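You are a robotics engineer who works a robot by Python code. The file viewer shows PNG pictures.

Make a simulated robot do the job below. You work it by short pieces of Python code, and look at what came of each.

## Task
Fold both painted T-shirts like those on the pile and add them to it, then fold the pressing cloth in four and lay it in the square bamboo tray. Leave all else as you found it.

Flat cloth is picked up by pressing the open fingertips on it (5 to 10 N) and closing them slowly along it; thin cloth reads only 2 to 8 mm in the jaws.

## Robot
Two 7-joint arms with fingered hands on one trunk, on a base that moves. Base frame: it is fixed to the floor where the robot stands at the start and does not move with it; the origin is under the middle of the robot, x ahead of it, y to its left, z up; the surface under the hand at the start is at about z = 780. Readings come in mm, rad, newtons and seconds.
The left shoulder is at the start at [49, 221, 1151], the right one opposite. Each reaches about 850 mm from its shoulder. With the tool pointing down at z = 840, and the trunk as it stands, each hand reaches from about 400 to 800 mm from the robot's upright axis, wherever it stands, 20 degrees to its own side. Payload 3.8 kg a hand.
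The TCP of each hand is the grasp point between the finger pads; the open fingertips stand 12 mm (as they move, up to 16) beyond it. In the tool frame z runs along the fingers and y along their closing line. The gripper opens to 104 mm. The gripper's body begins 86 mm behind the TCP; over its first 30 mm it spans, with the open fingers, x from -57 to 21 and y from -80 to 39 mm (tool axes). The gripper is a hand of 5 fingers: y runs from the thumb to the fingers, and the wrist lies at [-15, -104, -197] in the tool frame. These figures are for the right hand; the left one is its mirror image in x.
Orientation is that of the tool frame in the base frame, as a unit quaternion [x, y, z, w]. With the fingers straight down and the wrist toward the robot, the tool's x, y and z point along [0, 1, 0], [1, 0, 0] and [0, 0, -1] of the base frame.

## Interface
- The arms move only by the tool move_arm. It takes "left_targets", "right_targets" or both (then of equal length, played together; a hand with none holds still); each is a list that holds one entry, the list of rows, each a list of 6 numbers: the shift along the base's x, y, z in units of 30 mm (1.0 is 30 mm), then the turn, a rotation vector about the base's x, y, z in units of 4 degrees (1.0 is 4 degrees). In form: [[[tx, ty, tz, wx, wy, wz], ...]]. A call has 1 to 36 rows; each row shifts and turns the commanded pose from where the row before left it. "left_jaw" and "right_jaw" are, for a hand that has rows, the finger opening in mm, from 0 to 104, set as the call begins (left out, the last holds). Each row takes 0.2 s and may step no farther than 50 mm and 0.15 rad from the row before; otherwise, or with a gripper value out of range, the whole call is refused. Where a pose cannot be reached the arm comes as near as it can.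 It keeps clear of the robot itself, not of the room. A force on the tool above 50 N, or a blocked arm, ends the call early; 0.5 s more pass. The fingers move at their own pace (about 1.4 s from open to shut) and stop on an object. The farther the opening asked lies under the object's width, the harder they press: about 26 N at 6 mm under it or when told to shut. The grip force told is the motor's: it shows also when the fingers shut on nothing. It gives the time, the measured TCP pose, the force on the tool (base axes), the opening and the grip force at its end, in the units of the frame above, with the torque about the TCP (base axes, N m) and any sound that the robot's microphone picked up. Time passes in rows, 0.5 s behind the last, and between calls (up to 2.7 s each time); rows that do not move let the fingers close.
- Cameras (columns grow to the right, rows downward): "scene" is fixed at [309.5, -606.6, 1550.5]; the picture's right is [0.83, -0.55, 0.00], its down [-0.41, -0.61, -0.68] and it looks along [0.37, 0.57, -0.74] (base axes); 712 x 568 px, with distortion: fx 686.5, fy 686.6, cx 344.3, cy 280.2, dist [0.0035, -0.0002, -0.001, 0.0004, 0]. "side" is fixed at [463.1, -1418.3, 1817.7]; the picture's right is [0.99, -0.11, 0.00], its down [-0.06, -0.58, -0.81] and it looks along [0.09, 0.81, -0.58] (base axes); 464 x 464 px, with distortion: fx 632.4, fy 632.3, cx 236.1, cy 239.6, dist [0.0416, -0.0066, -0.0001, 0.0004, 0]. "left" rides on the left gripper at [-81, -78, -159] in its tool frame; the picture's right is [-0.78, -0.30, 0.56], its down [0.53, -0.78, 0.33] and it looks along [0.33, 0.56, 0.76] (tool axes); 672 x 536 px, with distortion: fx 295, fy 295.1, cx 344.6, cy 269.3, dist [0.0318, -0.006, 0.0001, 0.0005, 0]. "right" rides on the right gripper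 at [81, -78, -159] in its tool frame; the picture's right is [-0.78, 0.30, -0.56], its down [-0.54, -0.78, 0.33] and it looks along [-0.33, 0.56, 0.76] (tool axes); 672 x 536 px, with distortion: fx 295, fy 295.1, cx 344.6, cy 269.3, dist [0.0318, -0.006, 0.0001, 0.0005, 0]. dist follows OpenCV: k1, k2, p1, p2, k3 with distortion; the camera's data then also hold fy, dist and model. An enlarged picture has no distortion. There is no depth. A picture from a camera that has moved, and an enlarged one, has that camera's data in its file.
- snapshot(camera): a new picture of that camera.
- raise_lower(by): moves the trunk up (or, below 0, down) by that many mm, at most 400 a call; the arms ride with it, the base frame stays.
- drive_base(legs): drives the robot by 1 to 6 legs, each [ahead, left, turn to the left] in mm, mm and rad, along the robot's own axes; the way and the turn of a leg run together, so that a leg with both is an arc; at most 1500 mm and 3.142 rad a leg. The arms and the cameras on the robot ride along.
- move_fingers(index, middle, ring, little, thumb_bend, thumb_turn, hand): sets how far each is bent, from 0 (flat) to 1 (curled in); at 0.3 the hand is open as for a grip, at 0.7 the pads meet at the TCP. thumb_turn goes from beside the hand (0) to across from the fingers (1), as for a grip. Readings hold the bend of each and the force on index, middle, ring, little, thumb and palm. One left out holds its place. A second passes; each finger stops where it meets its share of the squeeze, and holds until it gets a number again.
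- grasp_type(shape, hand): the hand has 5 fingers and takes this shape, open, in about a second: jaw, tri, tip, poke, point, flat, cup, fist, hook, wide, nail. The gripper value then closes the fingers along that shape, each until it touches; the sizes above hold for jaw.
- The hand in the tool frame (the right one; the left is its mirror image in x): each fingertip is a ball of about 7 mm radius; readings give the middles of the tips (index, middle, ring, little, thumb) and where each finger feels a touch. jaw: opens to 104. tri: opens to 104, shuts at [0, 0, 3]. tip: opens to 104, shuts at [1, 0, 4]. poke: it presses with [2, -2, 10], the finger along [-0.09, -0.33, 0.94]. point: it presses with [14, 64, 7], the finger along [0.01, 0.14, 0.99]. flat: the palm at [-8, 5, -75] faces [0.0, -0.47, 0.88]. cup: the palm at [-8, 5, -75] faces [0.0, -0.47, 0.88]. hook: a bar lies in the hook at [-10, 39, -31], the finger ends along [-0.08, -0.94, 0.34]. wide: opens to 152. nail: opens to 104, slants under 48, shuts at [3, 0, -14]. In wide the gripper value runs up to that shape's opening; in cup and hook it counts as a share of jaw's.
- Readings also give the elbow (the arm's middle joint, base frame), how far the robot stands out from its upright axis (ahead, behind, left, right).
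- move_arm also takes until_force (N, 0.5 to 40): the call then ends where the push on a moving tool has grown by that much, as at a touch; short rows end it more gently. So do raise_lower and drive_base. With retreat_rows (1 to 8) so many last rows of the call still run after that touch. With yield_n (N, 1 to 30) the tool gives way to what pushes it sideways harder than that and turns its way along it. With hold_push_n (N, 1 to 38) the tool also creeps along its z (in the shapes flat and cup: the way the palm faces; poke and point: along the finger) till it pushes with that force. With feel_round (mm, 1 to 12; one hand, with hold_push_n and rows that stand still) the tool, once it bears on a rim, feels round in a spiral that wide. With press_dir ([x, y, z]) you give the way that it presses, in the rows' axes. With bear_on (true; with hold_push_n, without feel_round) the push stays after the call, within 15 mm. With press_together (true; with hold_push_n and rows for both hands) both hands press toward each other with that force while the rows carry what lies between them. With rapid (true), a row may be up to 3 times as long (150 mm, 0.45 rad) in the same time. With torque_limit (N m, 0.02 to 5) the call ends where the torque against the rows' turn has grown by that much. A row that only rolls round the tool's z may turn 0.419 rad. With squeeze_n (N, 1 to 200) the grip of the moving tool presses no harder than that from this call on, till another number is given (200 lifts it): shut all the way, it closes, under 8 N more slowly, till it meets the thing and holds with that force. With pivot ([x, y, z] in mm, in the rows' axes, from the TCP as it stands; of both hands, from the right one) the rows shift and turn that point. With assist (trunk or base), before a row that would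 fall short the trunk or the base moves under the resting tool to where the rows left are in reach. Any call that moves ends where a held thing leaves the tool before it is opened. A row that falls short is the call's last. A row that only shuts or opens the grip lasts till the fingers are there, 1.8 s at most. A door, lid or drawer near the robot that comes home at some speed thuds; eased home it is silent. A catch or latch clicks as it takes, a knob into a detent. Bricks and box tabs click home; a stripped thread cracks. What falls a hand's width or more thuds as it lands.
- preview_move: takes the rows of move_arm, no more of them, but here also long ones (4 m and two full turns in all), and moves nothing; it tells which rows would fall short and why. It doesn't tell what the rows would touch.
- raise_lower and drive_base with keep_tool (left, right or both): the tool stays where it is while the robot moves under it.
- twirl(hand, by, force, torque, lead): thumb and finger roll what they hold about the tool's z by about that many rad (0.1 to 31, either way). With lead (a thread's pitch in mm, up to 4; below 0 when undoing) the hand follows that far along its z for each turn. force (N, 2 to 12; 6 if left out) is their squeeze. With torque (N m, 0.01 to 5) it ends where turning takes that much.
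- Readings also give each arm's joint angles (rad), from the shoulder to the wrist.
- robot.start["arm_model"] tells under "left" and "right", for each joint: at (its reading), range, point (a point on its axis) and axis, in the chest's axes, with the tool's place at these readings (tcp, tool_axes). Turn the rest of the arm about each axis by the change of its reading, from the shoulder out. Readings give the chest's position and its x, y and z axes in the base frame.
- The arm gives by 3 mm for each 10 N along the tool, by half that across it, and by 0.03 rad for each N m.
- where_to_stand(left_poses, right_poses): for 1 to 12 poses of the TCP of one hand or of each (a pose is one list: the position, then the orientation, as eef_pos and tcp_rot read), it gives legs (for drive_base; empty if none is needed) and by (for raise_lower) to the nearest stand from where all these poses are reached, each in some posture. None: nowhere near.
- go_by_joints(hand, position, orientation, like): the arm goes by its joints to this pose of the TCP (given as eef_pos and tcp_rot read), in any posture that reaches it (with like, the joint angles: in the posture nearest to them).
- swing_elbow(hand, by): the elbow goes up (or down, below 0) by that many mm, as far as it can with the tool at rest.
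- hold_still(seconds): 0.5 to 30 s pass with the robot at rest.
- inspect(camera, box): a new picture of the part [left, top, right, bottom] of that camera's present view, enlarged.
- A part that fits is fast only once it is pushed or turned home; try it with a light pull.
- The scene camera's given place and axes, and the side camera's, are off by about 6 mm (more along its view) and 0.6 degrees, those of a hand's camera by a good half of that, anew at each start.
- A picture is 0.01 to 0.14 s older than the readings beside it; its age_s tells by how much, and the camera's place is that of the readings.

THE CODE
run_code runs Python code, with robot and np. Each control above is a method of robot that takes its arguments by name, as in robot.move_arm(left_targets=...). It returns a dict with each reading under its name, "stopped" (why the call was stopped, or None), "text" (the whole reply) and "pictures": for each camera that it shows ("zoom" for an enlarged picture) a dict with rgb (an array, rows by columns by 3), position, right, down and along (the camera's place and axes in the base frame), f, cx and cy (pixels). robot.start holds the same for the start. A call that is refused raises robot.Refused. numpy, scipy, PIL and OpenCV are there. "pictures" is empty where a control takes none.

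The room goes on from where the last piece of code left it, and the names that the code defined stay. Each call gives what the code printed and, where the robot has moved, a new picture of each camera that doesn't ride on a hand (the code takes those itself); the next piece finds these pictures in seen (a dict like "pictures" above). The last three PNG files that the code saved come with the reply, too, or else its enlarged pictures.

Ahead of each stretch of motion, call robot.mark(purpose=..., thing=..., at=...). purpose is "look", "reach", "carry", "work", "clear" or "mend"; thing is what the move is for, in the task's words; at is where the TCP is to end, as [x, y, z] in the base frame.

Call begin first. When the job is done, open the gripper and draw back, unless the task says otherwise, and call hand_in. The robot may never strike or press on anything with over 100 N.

Request:
begin()

```text
The code runs in /workdir/runs/start0.
clock: 0.0
left_eef_pos: [505.1, 41.8, 995.1]
left_tcp_rot: [0.707, 0.707, 0.0, 0.001]
left_ft_force: [0.6, 0.5, -0.6]
left_wrist_torque: [-0.02, 0.02, 0.01]
left_grip_width: 103.9
left_grip_force: 0.0
left_shape: jaw
left_bend: [0.3, 0.3, 0.3, 0.3, 0.3, 0.97]
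left_finger forces: [0.0, 0.1, 0.1, 0.1, 0.0, 0.0]
left_fingertips: [[-5.5, 58.4, 2.8], [11.3, 58.4, 3.1], [27.0, 59.6, 0.3], [43.1, 57.0, -19.1], [0.0, -59.3, 2.1]]
left_joint angles: [0.85, 0.059, -0.539, 1.984, 0.094, -2.011, 0.578]
left_elbow: [260.4, 220.7, 945.7]
right_eef_pos: [425.2, -420.4, 960.1]
right_tcp_rot: [0.707, 0.707, 0.001, 0.0]
right_ft_force: [-0.4, -0.4, 0.1]
right_wrist_torque: [-0.02, 0.0, -0.02]
right_grip_width: 103.7
right_grip_force: 0.0
right_shape: jaw
right_bend: [0.3, 0.3, 0.3, 0.3, 0.3, 0.97]
right_finger forces: [0.0, 0.0, 0.0, 0.0, 0.0, 0.0]
right_fingertips: [[6.1, 58.2, 3.5], [-11.6, 58.9, 4.2], [-28.1, 58.9, -1.0], [-43.0, 56.7, -18.9], [-0.2, -59.1, 2.4]]
right_joint angles: [0.422, 2.189, -0.606, 2.164, 1.676, -0.443, 0.438]
right_elbow: [31.0, -471.4, 1306.5]
trunk travel left (down, up): [-229.0, 228.0]
robot x, y, heading: [-0.5, 2.8, -0.004]
stands out: [581.0, 330.0, 295.0, 540.0]
chest position: [9.2, -0.6, 1156.1]
chest axes: [[0.9906, 0.0, -0.1366], [0.0, 1.0, 0.0001], [0.1366, -0.0001, 0.9906]]
at 0 s; pictures: scene, side
```

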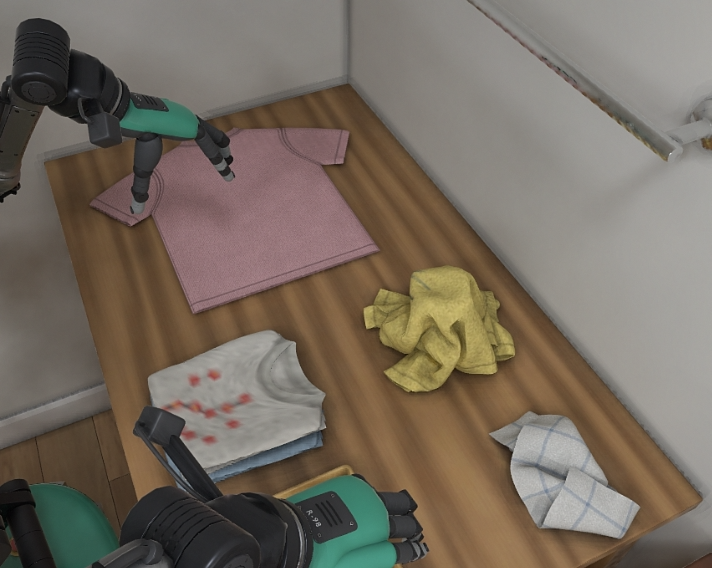

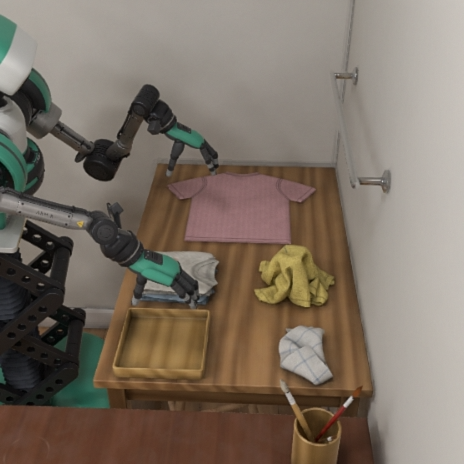

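```python
import numpy as np, cv2, json
from PIL import Image
print(robot.start.keys())
for k,v in robot.start['pictures'].items():
    print(k,{a:(b if a!='rgb' else b.shape) for a,b in v.items()})
print(json.dumps(robot.start['arm_model'],default=str))
def save(p,name,scale=1):
    im=Image.fromarray(p['rgb'] if isinstance(p,dict) else p)
    if scale!=1: im=im.resize((int(im.width*scale),int(im.height*scale)),Image.LANCZOS)
    im.save(name)
r=robot.inspect(camera='scene',box=[120,300,360,520]); print(r['text']); save(r['pictures']['zoom'],'a.png')
r=robot.inspect(camera='scene',box=[340,240,540,410]); save(r['pictures']['zoom'],'b.png')
r=robot.inspect(camera='scene',box=[70,90,400,330]); save(r['pictures']['zoom'],'c.png')
print({a:(b if a!='rgb' else b.shape) for a,b in r['pictures']['zoom'].items()})
```

```text
dict_keys(['stopped', 'text', 'clock', 'left_eef_pos', 'left_tcp_rot', 'left_ft_force', 'left_wrist_torque', 'left_grip_width', 'left_grip_force', 'left_shape', 'left_bend', 'left_finger forces', 'left_fingertips', 'left_joint angles', 'left_elbow', 'right_eef_pos', 'right_tcp_rot', 'right_ft_force', 'right_wrist_torque', 'right_grip_width', 'right_grip_force', 'right_shape', 'right_bend', 'right_finger forces', 'right_fingertips', 'right_joint angles', 'right_elbow', 'trunk travel left (down, up)', 'robot x, y, heading', 'stands out', 'chest position', 'chest axes', 'pictures', 'arm_model'])
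scene {'position': array([ 309.5, -606.6, 1550.5]), 'right': array([ 0.8343, -0.5514,  0.    ]), 'down': array([-0.4055, -0.6135, -0.6776]), 'along': array([ 0.3736,  0.5653, -0.7354]), 'f': 686.5, 'cx': 344.3, 'cy': 280.2, 'fy': 686.6, 'dist': array([ 0.0035, -0.0002, -0.001 ,  0.0004,  0.    ]), 'model': 'radial', 'age_s': 0.082, 'rgb': (568, 712, 3)}
right {'position': array([ 346.3, -338.7, 1117.4]), 'right': array([ 0.2958, -0.7763,  0.5567]), 'down': array([-0.7765, -0.5349, -0.3332]), 'along': array([ 0.5565, -0.3337, -0.761 ]), 'f': 295.0, 'cx': 344.6, 'cy': 269.3, 'fy': 295.1, 'dist': array([ 0.0318, -0.006 ,  0.0001,  0.0005,  0.    ]), 'model': 'radial', 'age_s': 0.092, 'rgb': (536, 672, 3)}
left {'position': array([ 427.3,  -41. , 1153.6]), 'right': array([-0.2961, -0.7753, -0.5579]), 'down': array([-0.7771,  0.5352, -0.3312]), 'along': array([ 0.5554,  0.3354, -0.7609]), 'f': 295.0, 'cx': 344.6, 'cy': 269.3, 'fy': 295.1, 'dist': array([ 0.0318, -0.006 ,  0.0001,  0.0005,  0.    ]), 'model': 'radial', 'age_s': 0.093, 'rgb': (536, 672, 3)}
side {'position': array([  463.1, -1418.3,  1817.7]), 'right': array([ 0.9941, -0.1084,  0.    ]), 'down': array([-0.063 , -0.5781, -0.8136]), 'along': array([ 0.0882,  0.8088, -0.5815]), 'f': 632.4, 'cx': 236.1, 'cy': 239.6, 'fy': 632.3, 'dist': array([ 0.0416, -0.0066, -0.0001,  0.0004,  0.    ]), 'model': 'radial', 'age_s': 0.093, 'rgb': (464, 464, 3)}
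{"left": {"at": [0.84963, 0.05917, -0.53966, 1.98374, 0.0939, -2.0101, 0.57683], "range": [[-1.15192, 2.96706], [-0.40143, 2.56563], [-2.56563, 2.56563], [0.03491, 2.51327], [-2.86234, 2.86234], [-2.00713, 2.00713], [-3.00197, 3.00197]], "point": [[39.7, 152.2, 0.2], [39.7, 221.2, 0.2], [105.4, 226.4, -57.5], [276.1, 223.3, -173.7], [328.5, 167.0, -96.4], [381.7, 56.9, 90.1], [420.5, 57.0, 51.1]], "axis": [[0.0, -1.0, 0.0001], [0.6601, 0.0001, 0.7512], [-0.7499, -0.059, 0.6589], [-0.3011, -0.8564, -0.4194], [-0.2386, 0.4935, -0.8364], [-0.3864, -0.8384, -0.3845], [-0.7049, -0.0004, 0.7093]], "slides": [false, false, false, false, false, false, false], "tcp": [512.0, 42.0, -91.1], "tool_axes": [[-0.0006, 1.0, 0.0], [0.9907, 0.0006, 0.1361], [0.1361, 0.0001, -0.9907]]}, "right": {"at": [0.42307, 2.18794, -0.60633, 2.16386, 1.67569, -0.44349, 0.43738], "range": [[-1.15192, 2.96706], [-0.40143, 2.56563], [-2.56563, 2.56563], [0.03491, 2.51327], [-2.86234, 2.86234], [-2.00713, 2.00713], [-3.00197, 3.00197]], "point": [[39.7, -152.0, 0.2], [39.7, -221.0, 0.3], [18.9, -292.4, 46.5], [-1.9, -468.9, 151.8], [103.6, -475.2, 124.9], [307.1, -434.6, 43.2], [345.9, -434.5, 4.2]], "axis": [[0.0, -1.0, 0.0001], [-0.9117, 0.0, -0.4108], [-0.2377, -0.8155, 0.5277], [0.2443, 0.4757, 0.845], [0.9125, 0.1822, -0.3663], [0.3009, -0.9056, 0.299], [0.7053, 0.0003, -0.7089]], "slides": [false, false, false, false, false, false, false], "tcp": [437.5, -419.5, -137.9], "tool_axes": [[-0.0006, 1.0, -0.0002], [0.9906, 0.0006, 0.1366], [0.1366, -0.0001, -0.9906]]}}
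2.59 times; it has an f, cx and cy of its own
{'position': array([ 309.5, -606.6, 1550.5]), 'right': array([ 0.8343, -0.5514,  0.    ]), 'down': array([-0.4055, -0.6135, -0.6776]), 'along': array([ 0.3736,  0.5653, -0.7354]), 'f': 1480.7, 'cx': 591.7, 'cy': 436.4, 'age_s': 0.082, 'rgb': (571, 712, 3)}
at 0 s; pictures: a.png, b.png, c.png
```

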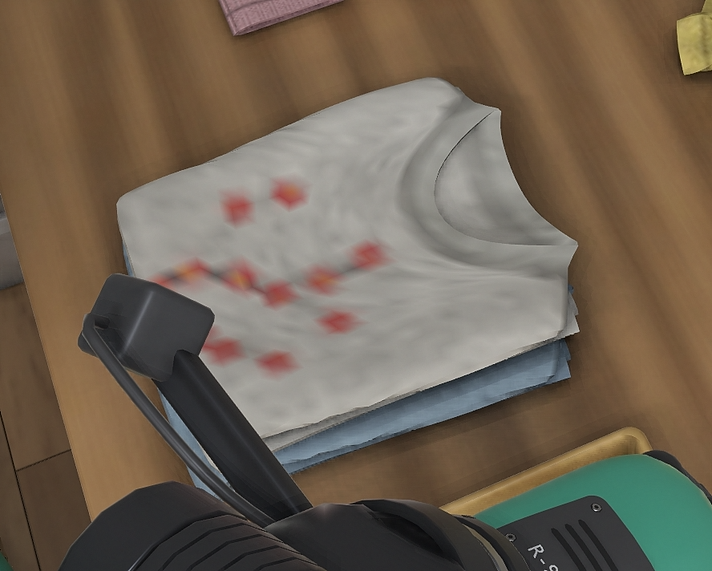

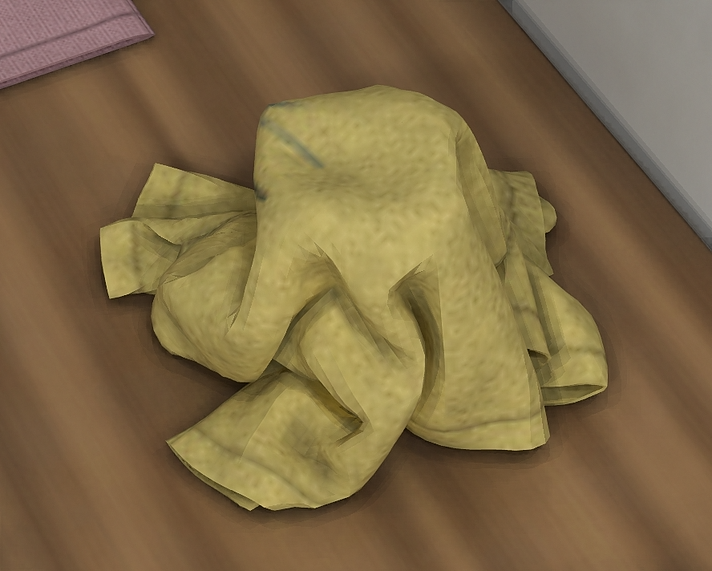

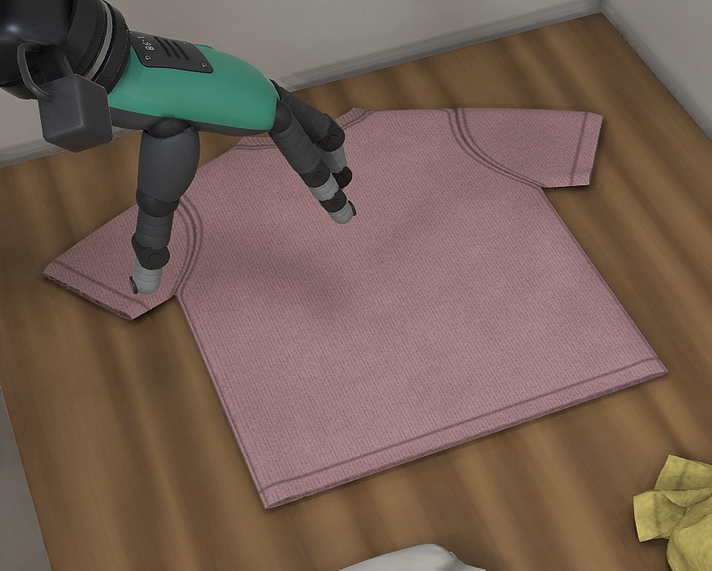

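```python
save(robot.start['pictures']['left'],'a.png',1.5)
save(robot.start['pictures']['right'],'b.png',1.5)
r=robot.inspect(camera='side',box=[80,150,390,420]); save(r['pictures']['zoom'],'c.png',2)
print(r['pictures']['zoom']['rgb'].shape)
```

```text
(464, 464, 3)
at 0 s; pictures: a.png, b.png, c.png
```

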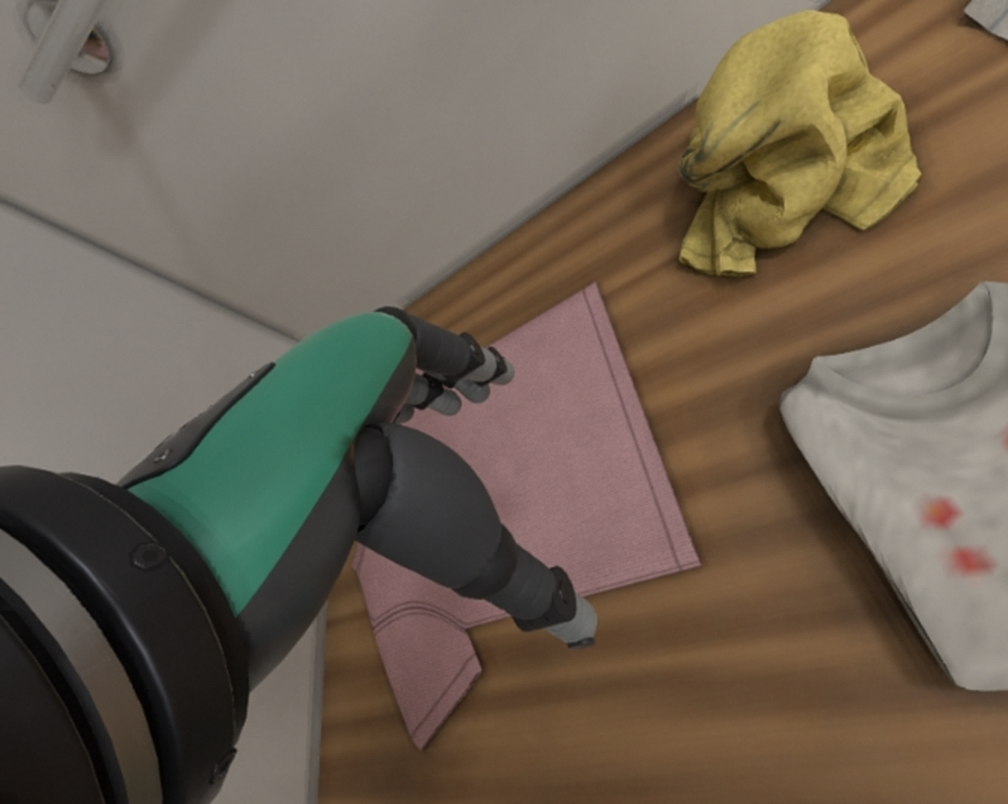

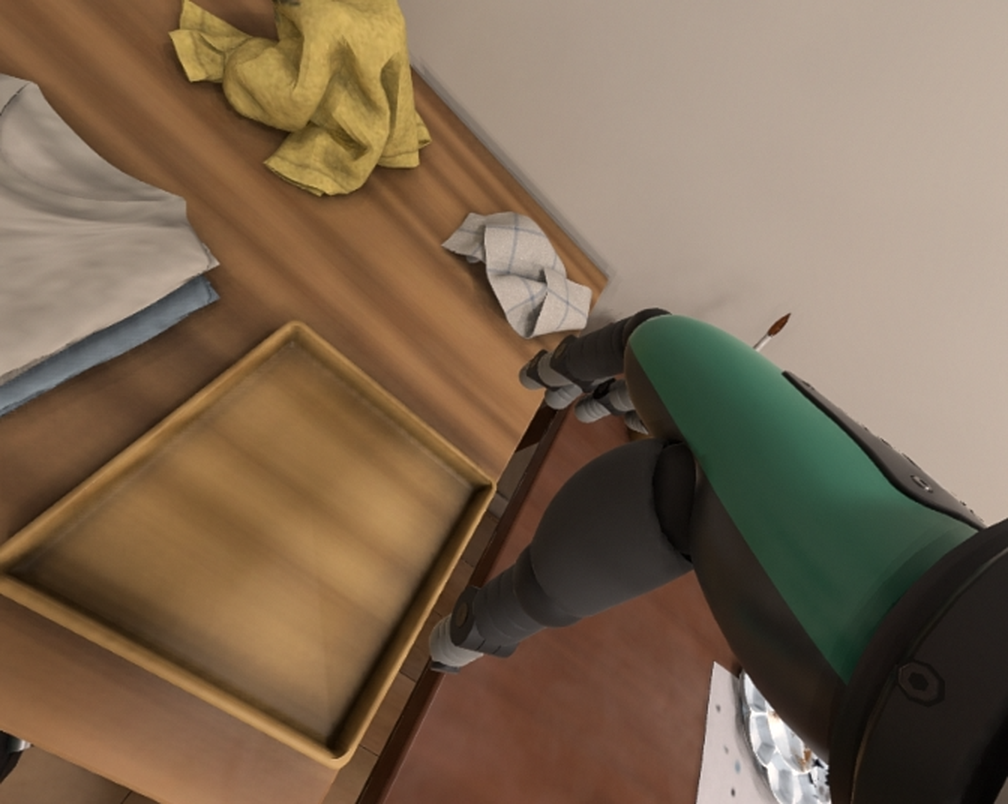

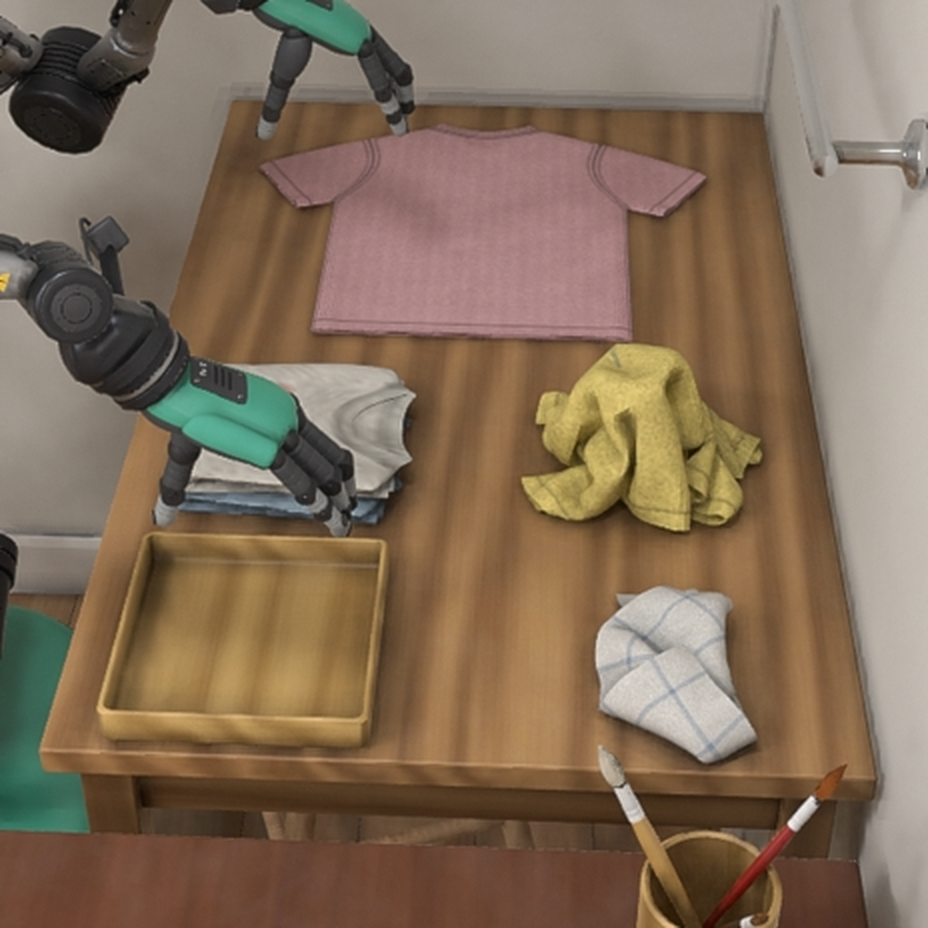

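```python
from scipy.spatial.transform import Rotation as Rot
from PIL import ImageDraw
def proj(p,X):
    X=np.atleast_2d(np.array(X,float))
    d=X-p['position']
    z=d@p['along']; x=d@p['right']/z; y=d@p['down']/z
    if 'dist' in p and p['dist'] is not None:
        k1,k2,p1,p2,k3=p['dist']; r2=x*x+y*y
        f=1+k1*r2+k2*r2**2+k3*r2**3
        x,y=x*f+2*p1*x*y+p2*(r2+2*x*x), y*f+p1*(r2+2*y*y)+2*p2*x*y
        bad=(r2>4)|(z<=0)
    else: bad=z<=0
    uv=np.stack([p['f']*x+p['cx'],p.get('fy',p['f'])*y+p['cy']],-1)
    uv[bad]=-1e4
    return uv
def ray(p,u,v):
    if 'dist' in p and p['dist'] is not None:
        K=np.array([[p['f'],0,p['cx']],[0,p.get('fy',p['f']),p['cy']],[0,0,1]])
        x,y=cv2.undistortPoints(np.array([[[u,v]]],float),K,np.array(p['dist'],float))[0,0]
    else: x=(u-p['cx'])/p['f']; y=(v-p['cy'])/p['f']
    d=p['along']+x*p['right']+y*p['down']
    return d/np.linalg.norm(d)
def bp(p,u,v,z=780):
    d=ray(p,u,v); t=(z-p['position'][2])/d[2]
    return p['position']+t*d
def tri(obs):
    A=np.zeros((3,3));b=np.zeros(3)
    for p,u,v in obs:
        d=ray(p,u,v);M=np.eye(3)-np.outer(d,d);A+=M;b+=M@p['position']
    X=np.linalg.solve(A,b)
    res=[np.linalg.norm(np.cross(X-p['position'],ray(p,u,v))) for p,u,v in obs]
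    return X.round(1),np.round(res,1)
def ortho(p,xr=(250,1000),yr=(-600,750),z=780,s=1.0,grid=100):
    # picture: right = +x, up = +y
    xs=np.arange(xr[0],xr[1],1/s); ys=np.arange(yr[1],yr[0],-1/s)
    XX,YY=np.meshgrid(xs,ys)
    uv=proj(p,np.stack([XX.ravel(),YY.ravel(),np.full(XX.size,z)],-1)).astype(np.float32)
    im=cv2.remap(p['rgb'],uv[:,0].reshape(XX.shape),uv[:,1].reshape(XX.shape),cv2.INTER_CUBIC)
    im=np.ascontiguousarray(im)
    if grid:
        ov=im.copy()
        for x in range(int(np.ceil(xr[0]/grid)*grid),int(xr[1]),grid):
            c=int(round((x-xr[0])*s)); cv2.line(ov,(c,0),(c,im.shape[0]),(0,255,255),1)
        for y in range(int(np.ceil(yr[0]/grid)*grid),int(yr[1]),grid):
            c=int(round((yr[1]-y)*s)); cv2.line(ov,(0,c),(im.shape[1],c),(0,255,255),1)
        im=cv2.addWeighted(im,0.72,ov,0.28,0)
        for x in range(int(np.ceil(xr[0]/grid)*grid),int(xr[1]),grid):
            c=int(round((x-xr[0])*s)); cv2.putText(im,str(x),(c+2,12),0,0.4,(255,255,0),1)
        for y in range(int(np.ceil(yr[0]/grid)*grid),int(yr[1]),grid):
            c=int(round((yr[1]-y)*s)); cv2.putText(im,str(y),(2,c-2),0,0.4,(255,255,0),1)
    return im
S0=robot.start['pictures']
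save(np.hstack([ortho(S0['scene'],s=0.9),ortho(S0['side'],s=0.9)]),'a.png')
save(np.hstack([ortho(S0['left'],s=0.9),ortho(S0['right'],s=0.9)]),'b.png')
```

```text
at 0 s; pictures: a.png, b.png
```

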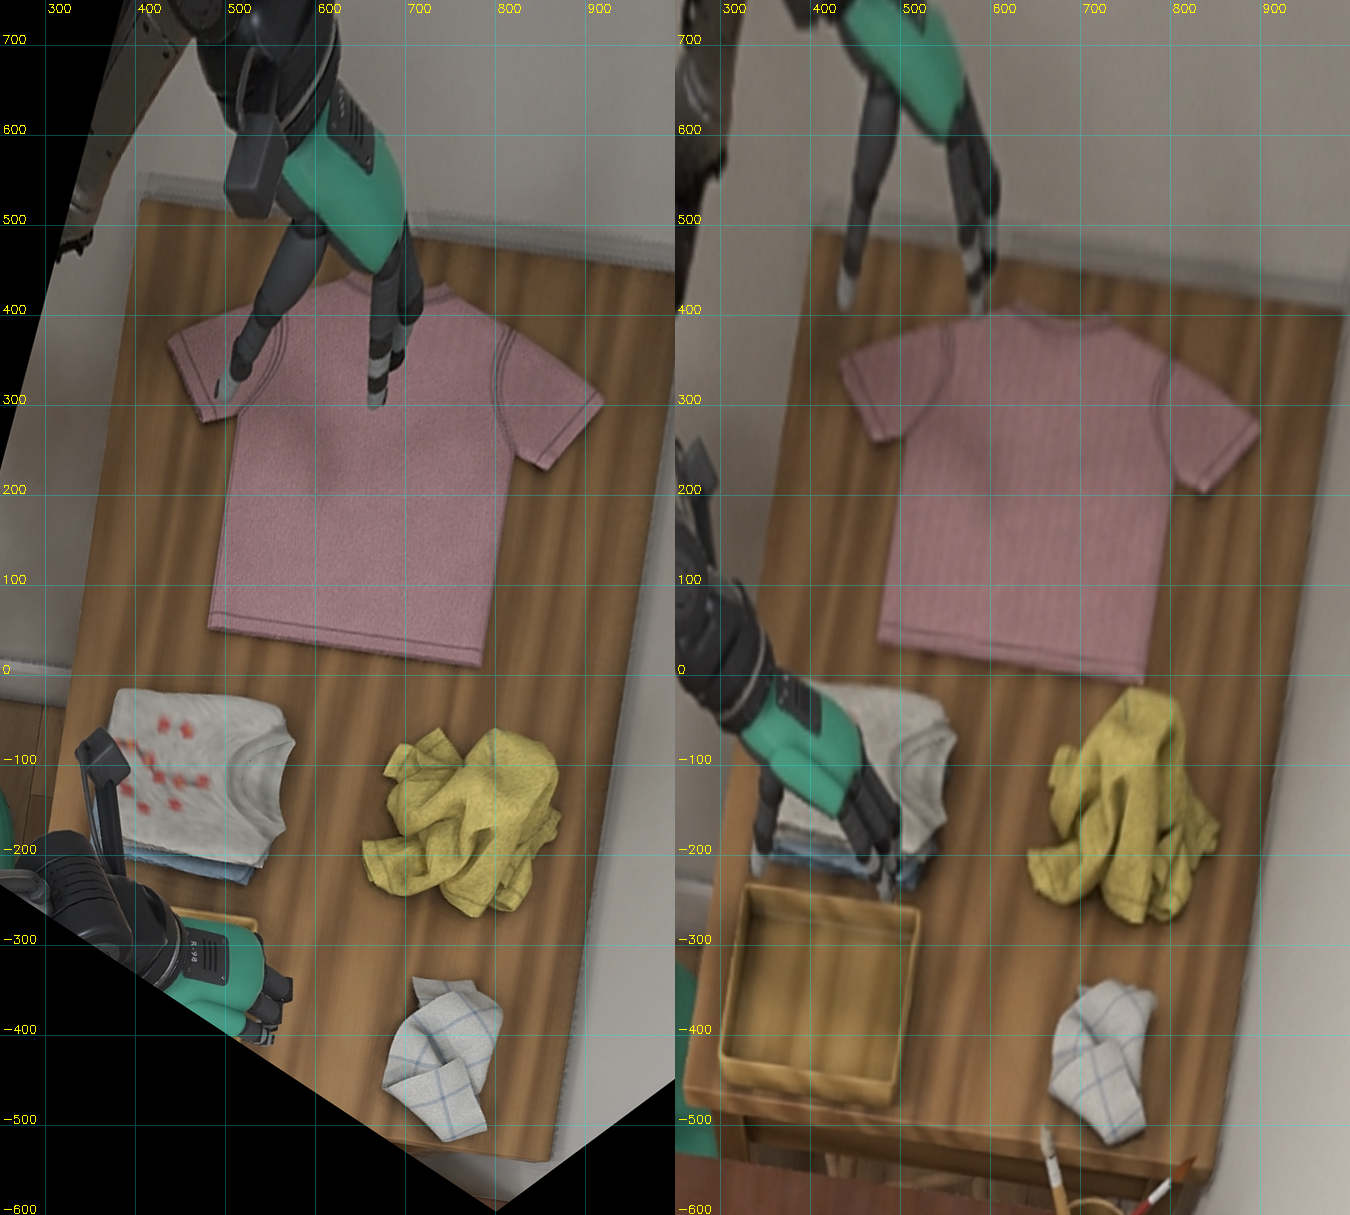

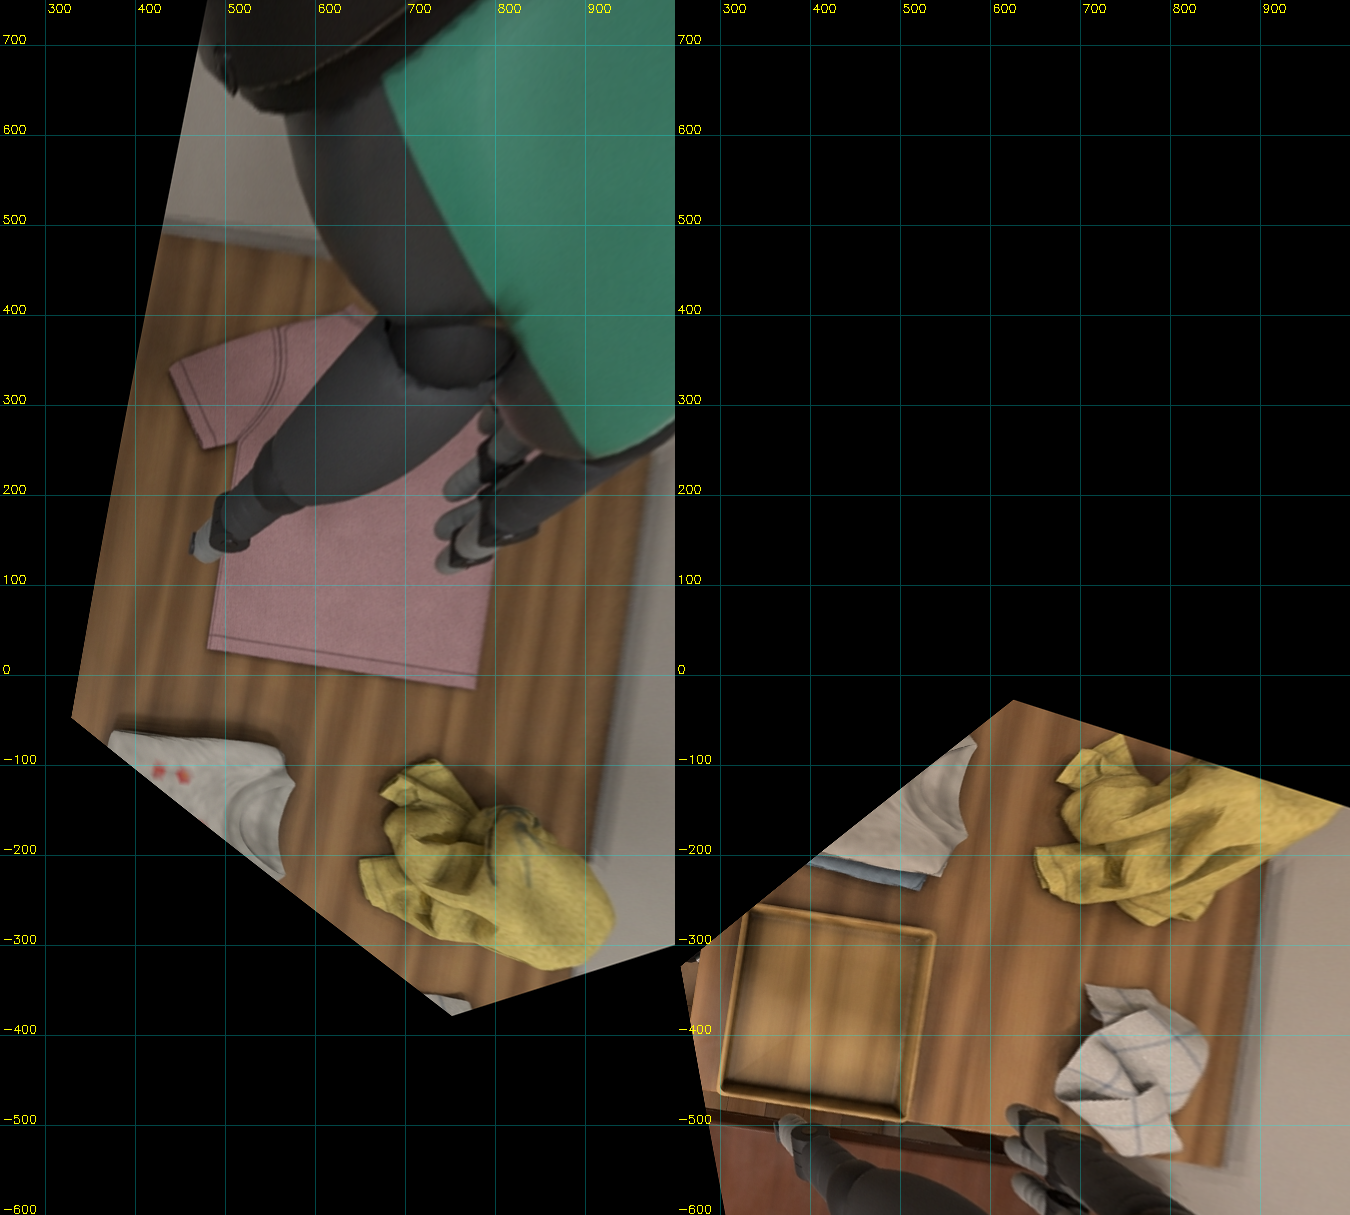

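```python
Z={}
def zoom(cam,box,name=None,scale=1):
    p=robot.inspect(camera=cam,box=box)['pictures']['zoom']
    if name: save(p,name,scale)
    return p
Z['s1']=zoom('side',[125,235,230,320],'a.png',2)
Z['r1']=zoom('right',[0,40,200,290],'b.png',1.5)
Z['l1']=zoom('left',[490,170,672,480],'c.png',1.5)
```

```text
at 0 s; pictures: a.png, b.png, c.png
```

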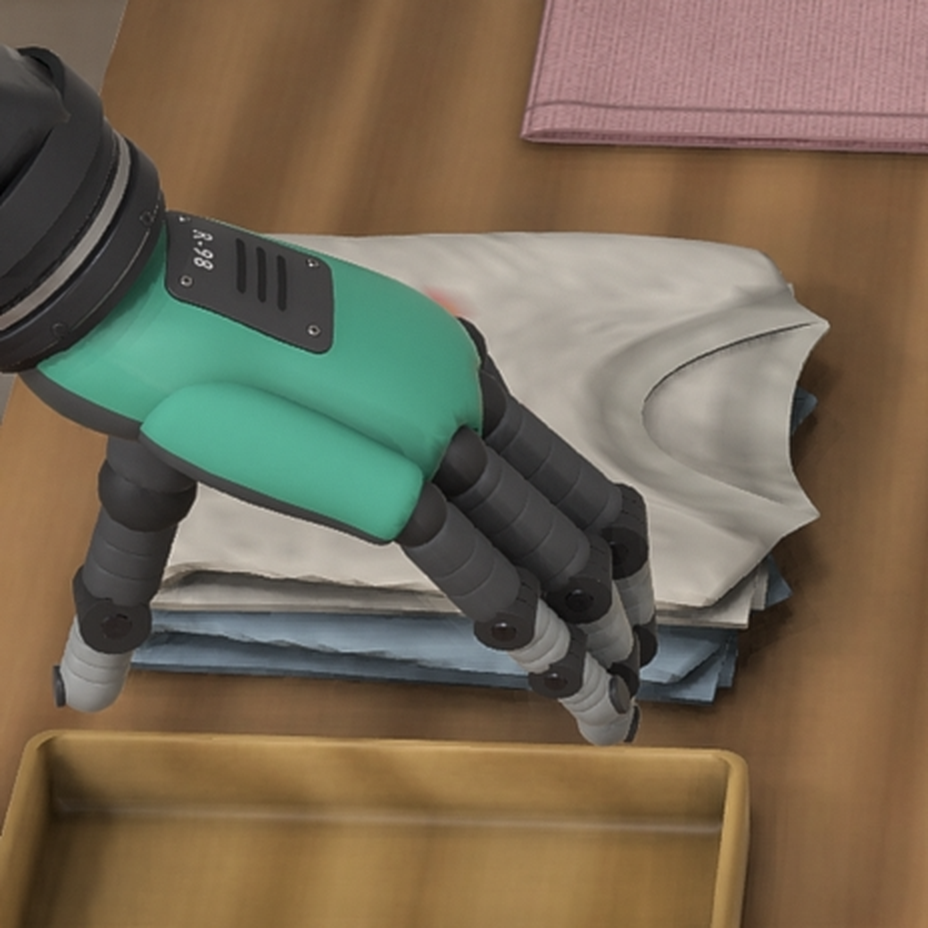

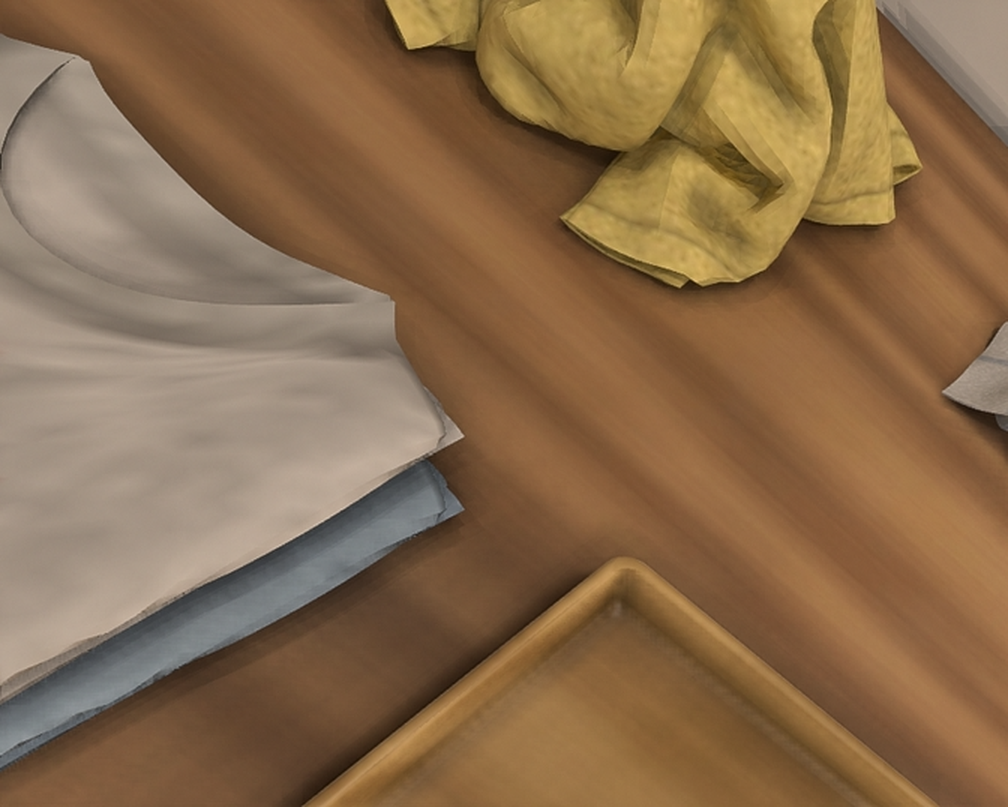

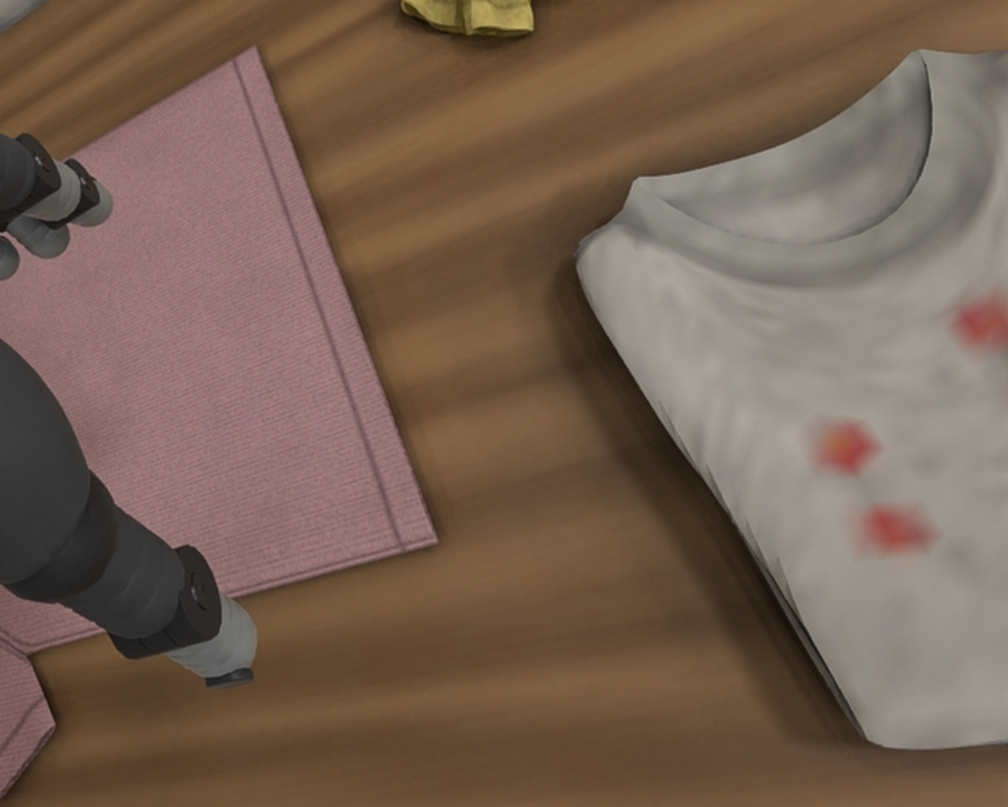

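```python
Z['sa']=zoom('scene',[120,300,360,520]); Z['sb']=zoom('scene',[340,240,540,410]); Z['sc']=zoom('scene',[70,90,400,330]); Z['s0']=zoom('side',[80,150,390,420])
st=robot.start
def tips(r,h):
    R=Rot.from_quat(r[h+'_tcp_rot']); return np.array(r[h+'_eef_pos'])+R.apply(np.array(r[h+'_fingertips']))
def markpts(p,P,scale=1,col=(0,255,0)):
    im=np.array(Image.fromarray(p['rgb']).resize((int(p['rgb'].shape[1]*scale),int(p['rgb'].shape[0]*scale)),Image.LANCZOS))
    for i,(u,v) in enumerate(proj(p,P)):
        u=(u+.5)*scale-.5; v=(v+.5)*scale-.5
        if abs(u)<5000: cv2.circle(im,(int(round(u)),int(round(v))),3,col,1); cv2.putText(im,str(i),(int(u)+4,int(v)-4),0,0.45,col,1)
    return im
T=np.vstack([tips(st,'left'),tips(st,'right')]); print(T.round(1))
Z['f1']=zoom('scene',[115,130,255,240]); save(markpts(Z['f1'],T,1.3),'a.png')
Z['f2']=zoom('side',[150,115,235,200]); 
Z['f3']=zoom('side',[122,245,207,330]); save(np.hstack([markpts(Z['f2'],T,1.5),markpts(Z['f3'],T,1.5)]),'b.png')
Z['f4']=zoom('scene',[340,470,462,568]); save(markpts(Z['f4'],T,1.3),'c.png')
```

```text
[[ 563.5   36.3  992.4]
 [ 563.5   53.1  992.1]
 [ 564.7   68.8  994.8]
 [ 562.1   84.9 1014.2]
 [ 445.8   41.8  992.9]
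 [ 483.4 -414.3  956.7]
 [ 484.1 -432.   956. ]
 [ 484.1 -448.5  961.1]
 [ 481.9 -463.4  979. ]
 [ 366.1 -420.6  957.6]]
at 0 s; pictures: a.png, b.png, c.png
```

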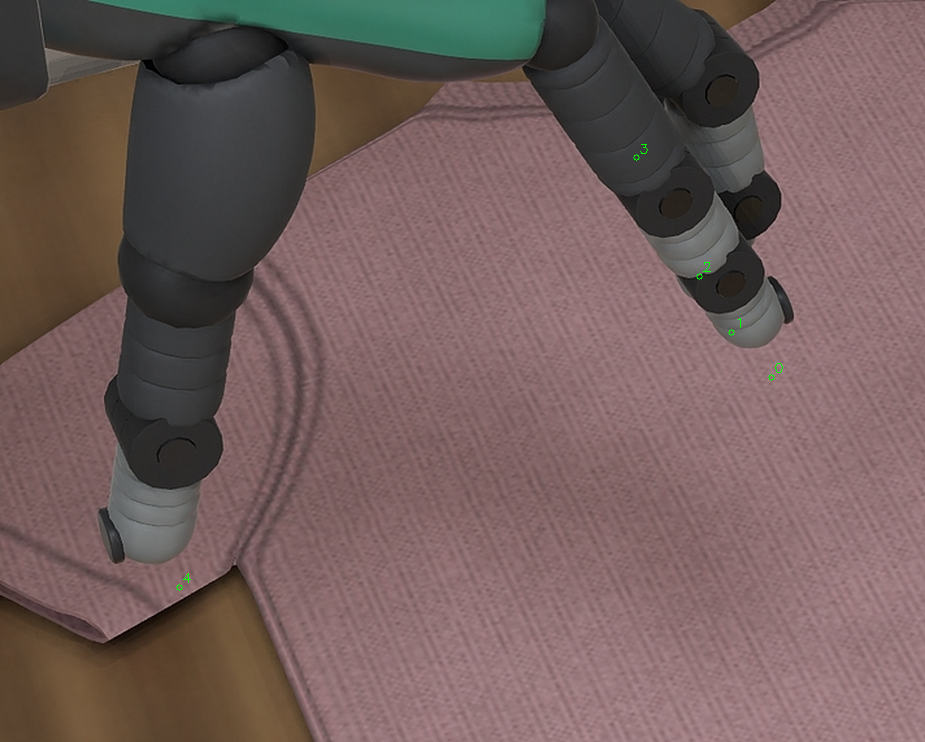

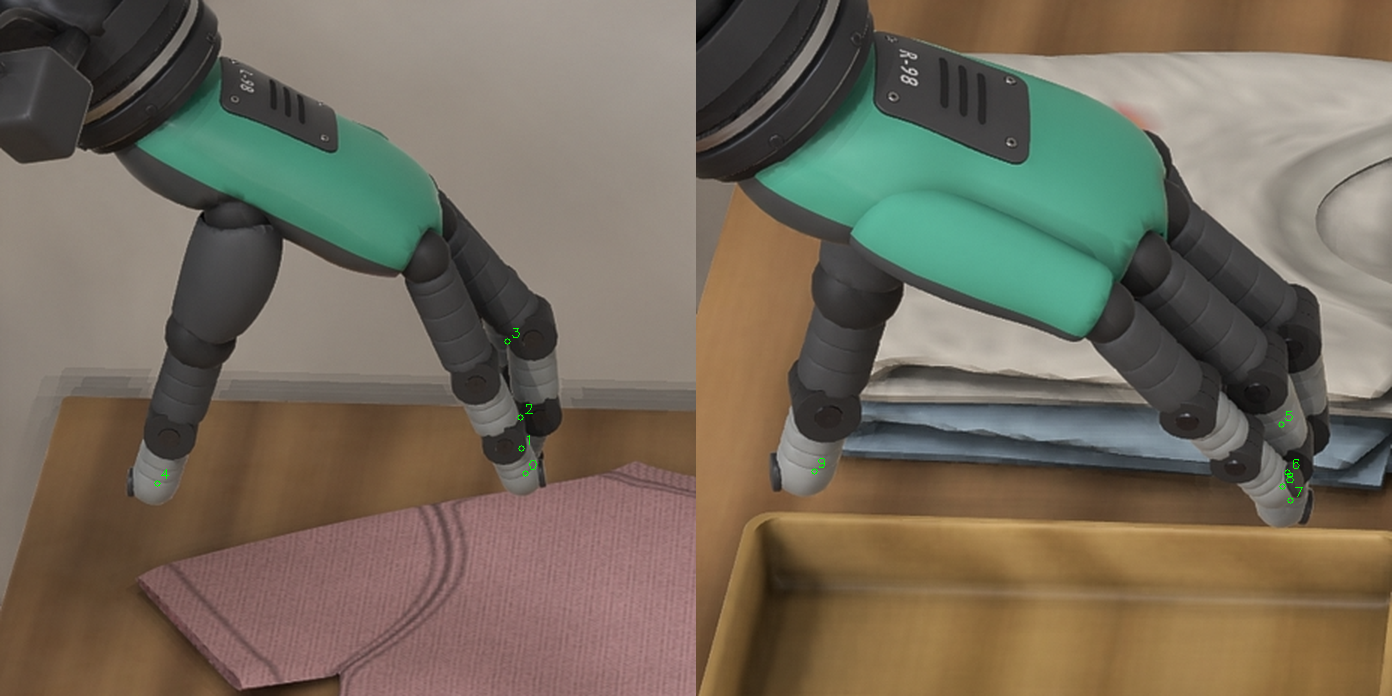

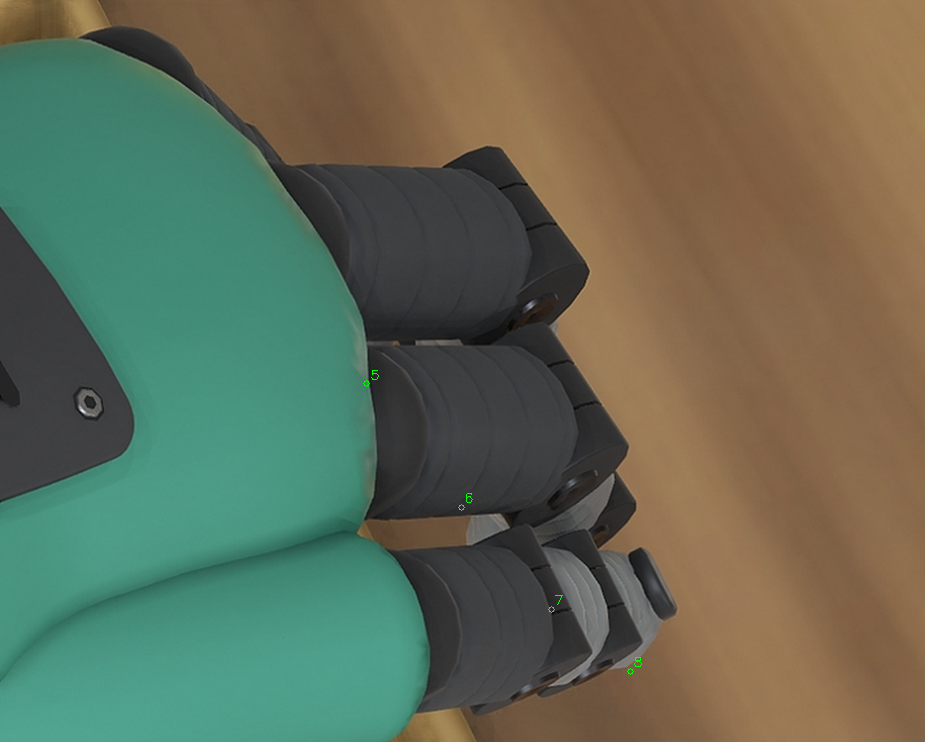

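```python
from scipy.optimize import least_squares
def nrm(p,u,v,s=1):
    u=(u+.5)/s-.5; v=(v+.5)/s-.5
    d=ray(p,u,v); return np.array([d@p['right'],d@p['down']])/(d@p['along'])
OB=[]  # cam, pose, point, xy, sigma(rad)
def add(cam,p,pt,u,v,s=1,px=2.0):
    OB.append((cam,{k:np.array(p[k]) for k in('position','right','down','along')},pt,nrm(p,u,v,s),px/(p['f']*s)))
add('scene',Z['sc'],'P1',266,508);add('side',Z['s1'],'P1',523,137,2,5);add('left',Z['l1'],'P1',437,543,1.5)
add('scene',Z['sc'],'P2',668,373);add('side',Z['s0'],'P2',632,339,2);add('left',Z['l1'],'P2',255,45,1.5)
add('scene',Z['sc'],'P3',42,274);add('side',Z['f2'],'P3',137,579,1.5,5);add('left',S0['left'],'P3',422,749,1.5)
add('scene',Z['f1'],'P4',106,640,1.3,4);add('side',Z['f2'],'P4',242,689,1.5,4);add('left',S0['left'],'P4',482,670,1.5)
add('scene',Z['sc'],'P5',603,115);add('side',Z['s0'],'P5',707,177,2)
add('scene',Z['sc'],'P6',590,185);add('side',Z['s0'],'P6',661,215,2)
add('scene',Z['sa'],'C1',500,109);add('side',Z['s1'],'C1',830,325,2,4);add('left',Z['l1'],'C1',637,177,1.5,3);add('right',Z['r1'],'C1',85,59,1.5,4)
add('scene',Z['sa'],'C2',578,243);add('side',Z['s1'],'C2',819,516,2,4);add('left',Z['l1'],'C2',920,49,1.5,3);add('right',Z['r1'],'C2',393,298,1.5,4)
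add('scene',Z['sb'],'Y1',166,441);add('side',Z['s0'],'Y1',522,479,2);add('left',S0['left'],'Y1',864,230,1.5);add('right',Z['r1'],'Y1',560,218,1.5)
add('scene',Z['sa'],'B1',570,377);add('side',Z['s1'],'B1',715,700,2,4);add('right',Z['r1'],'B1',464,509,1.5)
add('scene',S0['scene'],'K1',490,434,1,1);add('right',Z['r1'],'K1',943,393,1.5)
add('scene',S0['scene'],'TC',703,503,1,2);add('side',Z['s0'],'TC',876,782,2,4)
add('scene',Z['f1'],'LT',154,529,1.3,5);add('scene',Z['f1'],'LI',751,318,1.3,5)
add('side',Z['f2'],'LT',156,483,1.5,3);add('side',Z['f2'],'LI',521,475,1.5,3);add('side',Z['f3'],'RT',112,474,1.5,3)
add('left',Z['l1'],'LT',222,637,1.5,8);add('left',Z['l1'],'LI',89,203,1.5,6)
add('right',S0['right'],'RT',450,640,1.5,4);add('right',S0['right'],'RI',535,374,1.5,4)
KN={'LT':T[4],'LI':T[0],'RT':T[9],'RI':T[5]}
PL={'P1':3,'P2':3,'P3':3,'P4':3,'P5':3,'P6':3,'B1':2,'TC':0}
cams=['scene','side','left','right']
def corr_pose(pose,c):
    M=np.stack([pose['right'],pose['down'],pose['along']],1)
    U,_,Vt=np.linalg.svd(M); M=U@Vt
    return pose['position']+M@c[3:6], M@Rot.from_rotvec(c[:3]).as_matrix()
def BA(zt_prior=(780,4)):
    pts=sorted({o[2] for o in OB})
    X0=[]
    for n in pts:
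        if n in KN: X0.append(KN[n]);continue
        A=np.zeros((3,3));b=np.zeros(3)
        for cam,pose,pt,xy,s in OB:
            if pt==n:
                d=pose['along']+xy[0]*pose['right']+xy[1]*pose['down'];d/=np.linalg.norm(d);M=np.eye(3)-np.outer(d,d);A+=M;b+=M@pose['position']
        A[2,2]+=1e-2;b[2]+=7.8
        X0.append(np.linalg.solve(A,b))
    def f(x):
        C={c:x[6*i:6*i+6] for i,c in enumerate(cams)};zt=x[24];X=dict(zip(pts,x[25:].reshape(-1,3)))
        r=[]
        for cam,pose,pt,xy,s in OB:
            P,M=corr_pose(pose,C[cam]);d=M.T@(X[pt]-P);r+=list((d[:2]/d[2]-xy)/s)
        for c in cams:
            k=1 if c in('scene','side') else .55
            r+=list(C[c][:3]/(0.008*k))+list(C[c][3:]/(np.array([5,5,9])*k))
        r.append((zt-zt_prior[0])/zt_prior[1])
        for n in pts:
            if n in KN: r+=list((X[n]-KN[n])/1.0)
            if n in PL: r.append((X[n][2]-zt-PL[n])/1.5)
        return np.array(r)
    s=least_squares(f,np.r_[np.zeros(24),780,np.ravel(X0)],loss='soft_l1',f_scale=2,x_scale='jac')
    x=s.x
    return {c:x[6*i:6*i+6] for i,c in enumerate(cams)},x[24],dict(zip(pts,x[25:].reshape(-1,3))),f(x)
CC,ZT,XP,res=BA()
for c in cams: print(c,np.degrees(CC[c][:3]).round(2),CC[c][3:].round(1))
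print(ZT)
for n,v in XP.items(): print(n,v.round(1))
for i,o in enumerate(OB):
    if np.abs(res[2*i:2*i+2]).max()>1.5: print(o[0],o[2],res[2*i:2*i+2].round(1))
def fix(p,cam):
    q=dict(p);P,M=corr_pose(p,CC[cam]);q['position']=P;q['right'],q['down'],q['along']=M.T;return q
```

```text
scene [-0.79  0.1   0.12] [ 1.2 -0.8  4.4]
side [ 0.03  0.06 -0.09] [-0.4  0.1 -1.2]
left [-0.06 -0.16 -0.08] [-1.5  3.6 -1.4]
right [-0.06 -0.01 -0.09] [1.6 1.1 6.4]
781.9107284319069
B1 [ 518.1 -247.1  785.7]
C1 [ 562.1 -111.3  811.9]
C2 [ 551.  -202.8  814.7]
K1 [ 701.2 -347.9  781.3]
LI [563.5  36.  992.5]
LT [446.2  41.8 993.1]
P1 [475.7  32.9 784.2]
P2 [771.2 -12.5 784.2]
P3 [433.  338.  784.8]
P4 [470.9 252.4 784.8]
P5 [903.4 267.8 785. ]
P6 [841.  195.2 785.4]
RI [ 483.6 -414.3  956.8]
RT [ 365.7 -420.4  957.1]
TC [ 847.5 -552.2  781.7]
Y1 [ 644.1 -199.6  784.3]
at 0 s; pictures: none, as the robot has not moved
```

```python
def snap(cam): return fix(robot.snapshot(camera=cam)['pictures'][cam],cam)
def zoomf(cam,box): return fix(zoom(cam,box),cam)
sc=fix(S0['scene'],'scene'); sd=fix(S0['side'],'side')
for n,(p,u,v) in {'far-left back':(sc,349,84),'far-left front':(sc,44,161),'right back':(sc,703,503),'front edge':(sc,124,440),'side front right':(sd,94,380),'side front left':(sd,158,164),'side back left':(sd,335,167)}.items():
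    print(n,bp(p,u,v,781).round(0))
save(ortho(sc,xr=(250,1020),yr=(-580,560),z=783,s=1.1,grid=50),'a.png')
```

```text
far-left back [994. 405. 781.]
far-left front [406. 499. 781.]
right back [ 847. -552.  781.]
front edge [ 318. -102.  781.]
side front right [ 263. -458.  781.]
side front left [407. 491. 781.]
side back left [998. 407. 781.]
at 0 s; pictures: a.png
```

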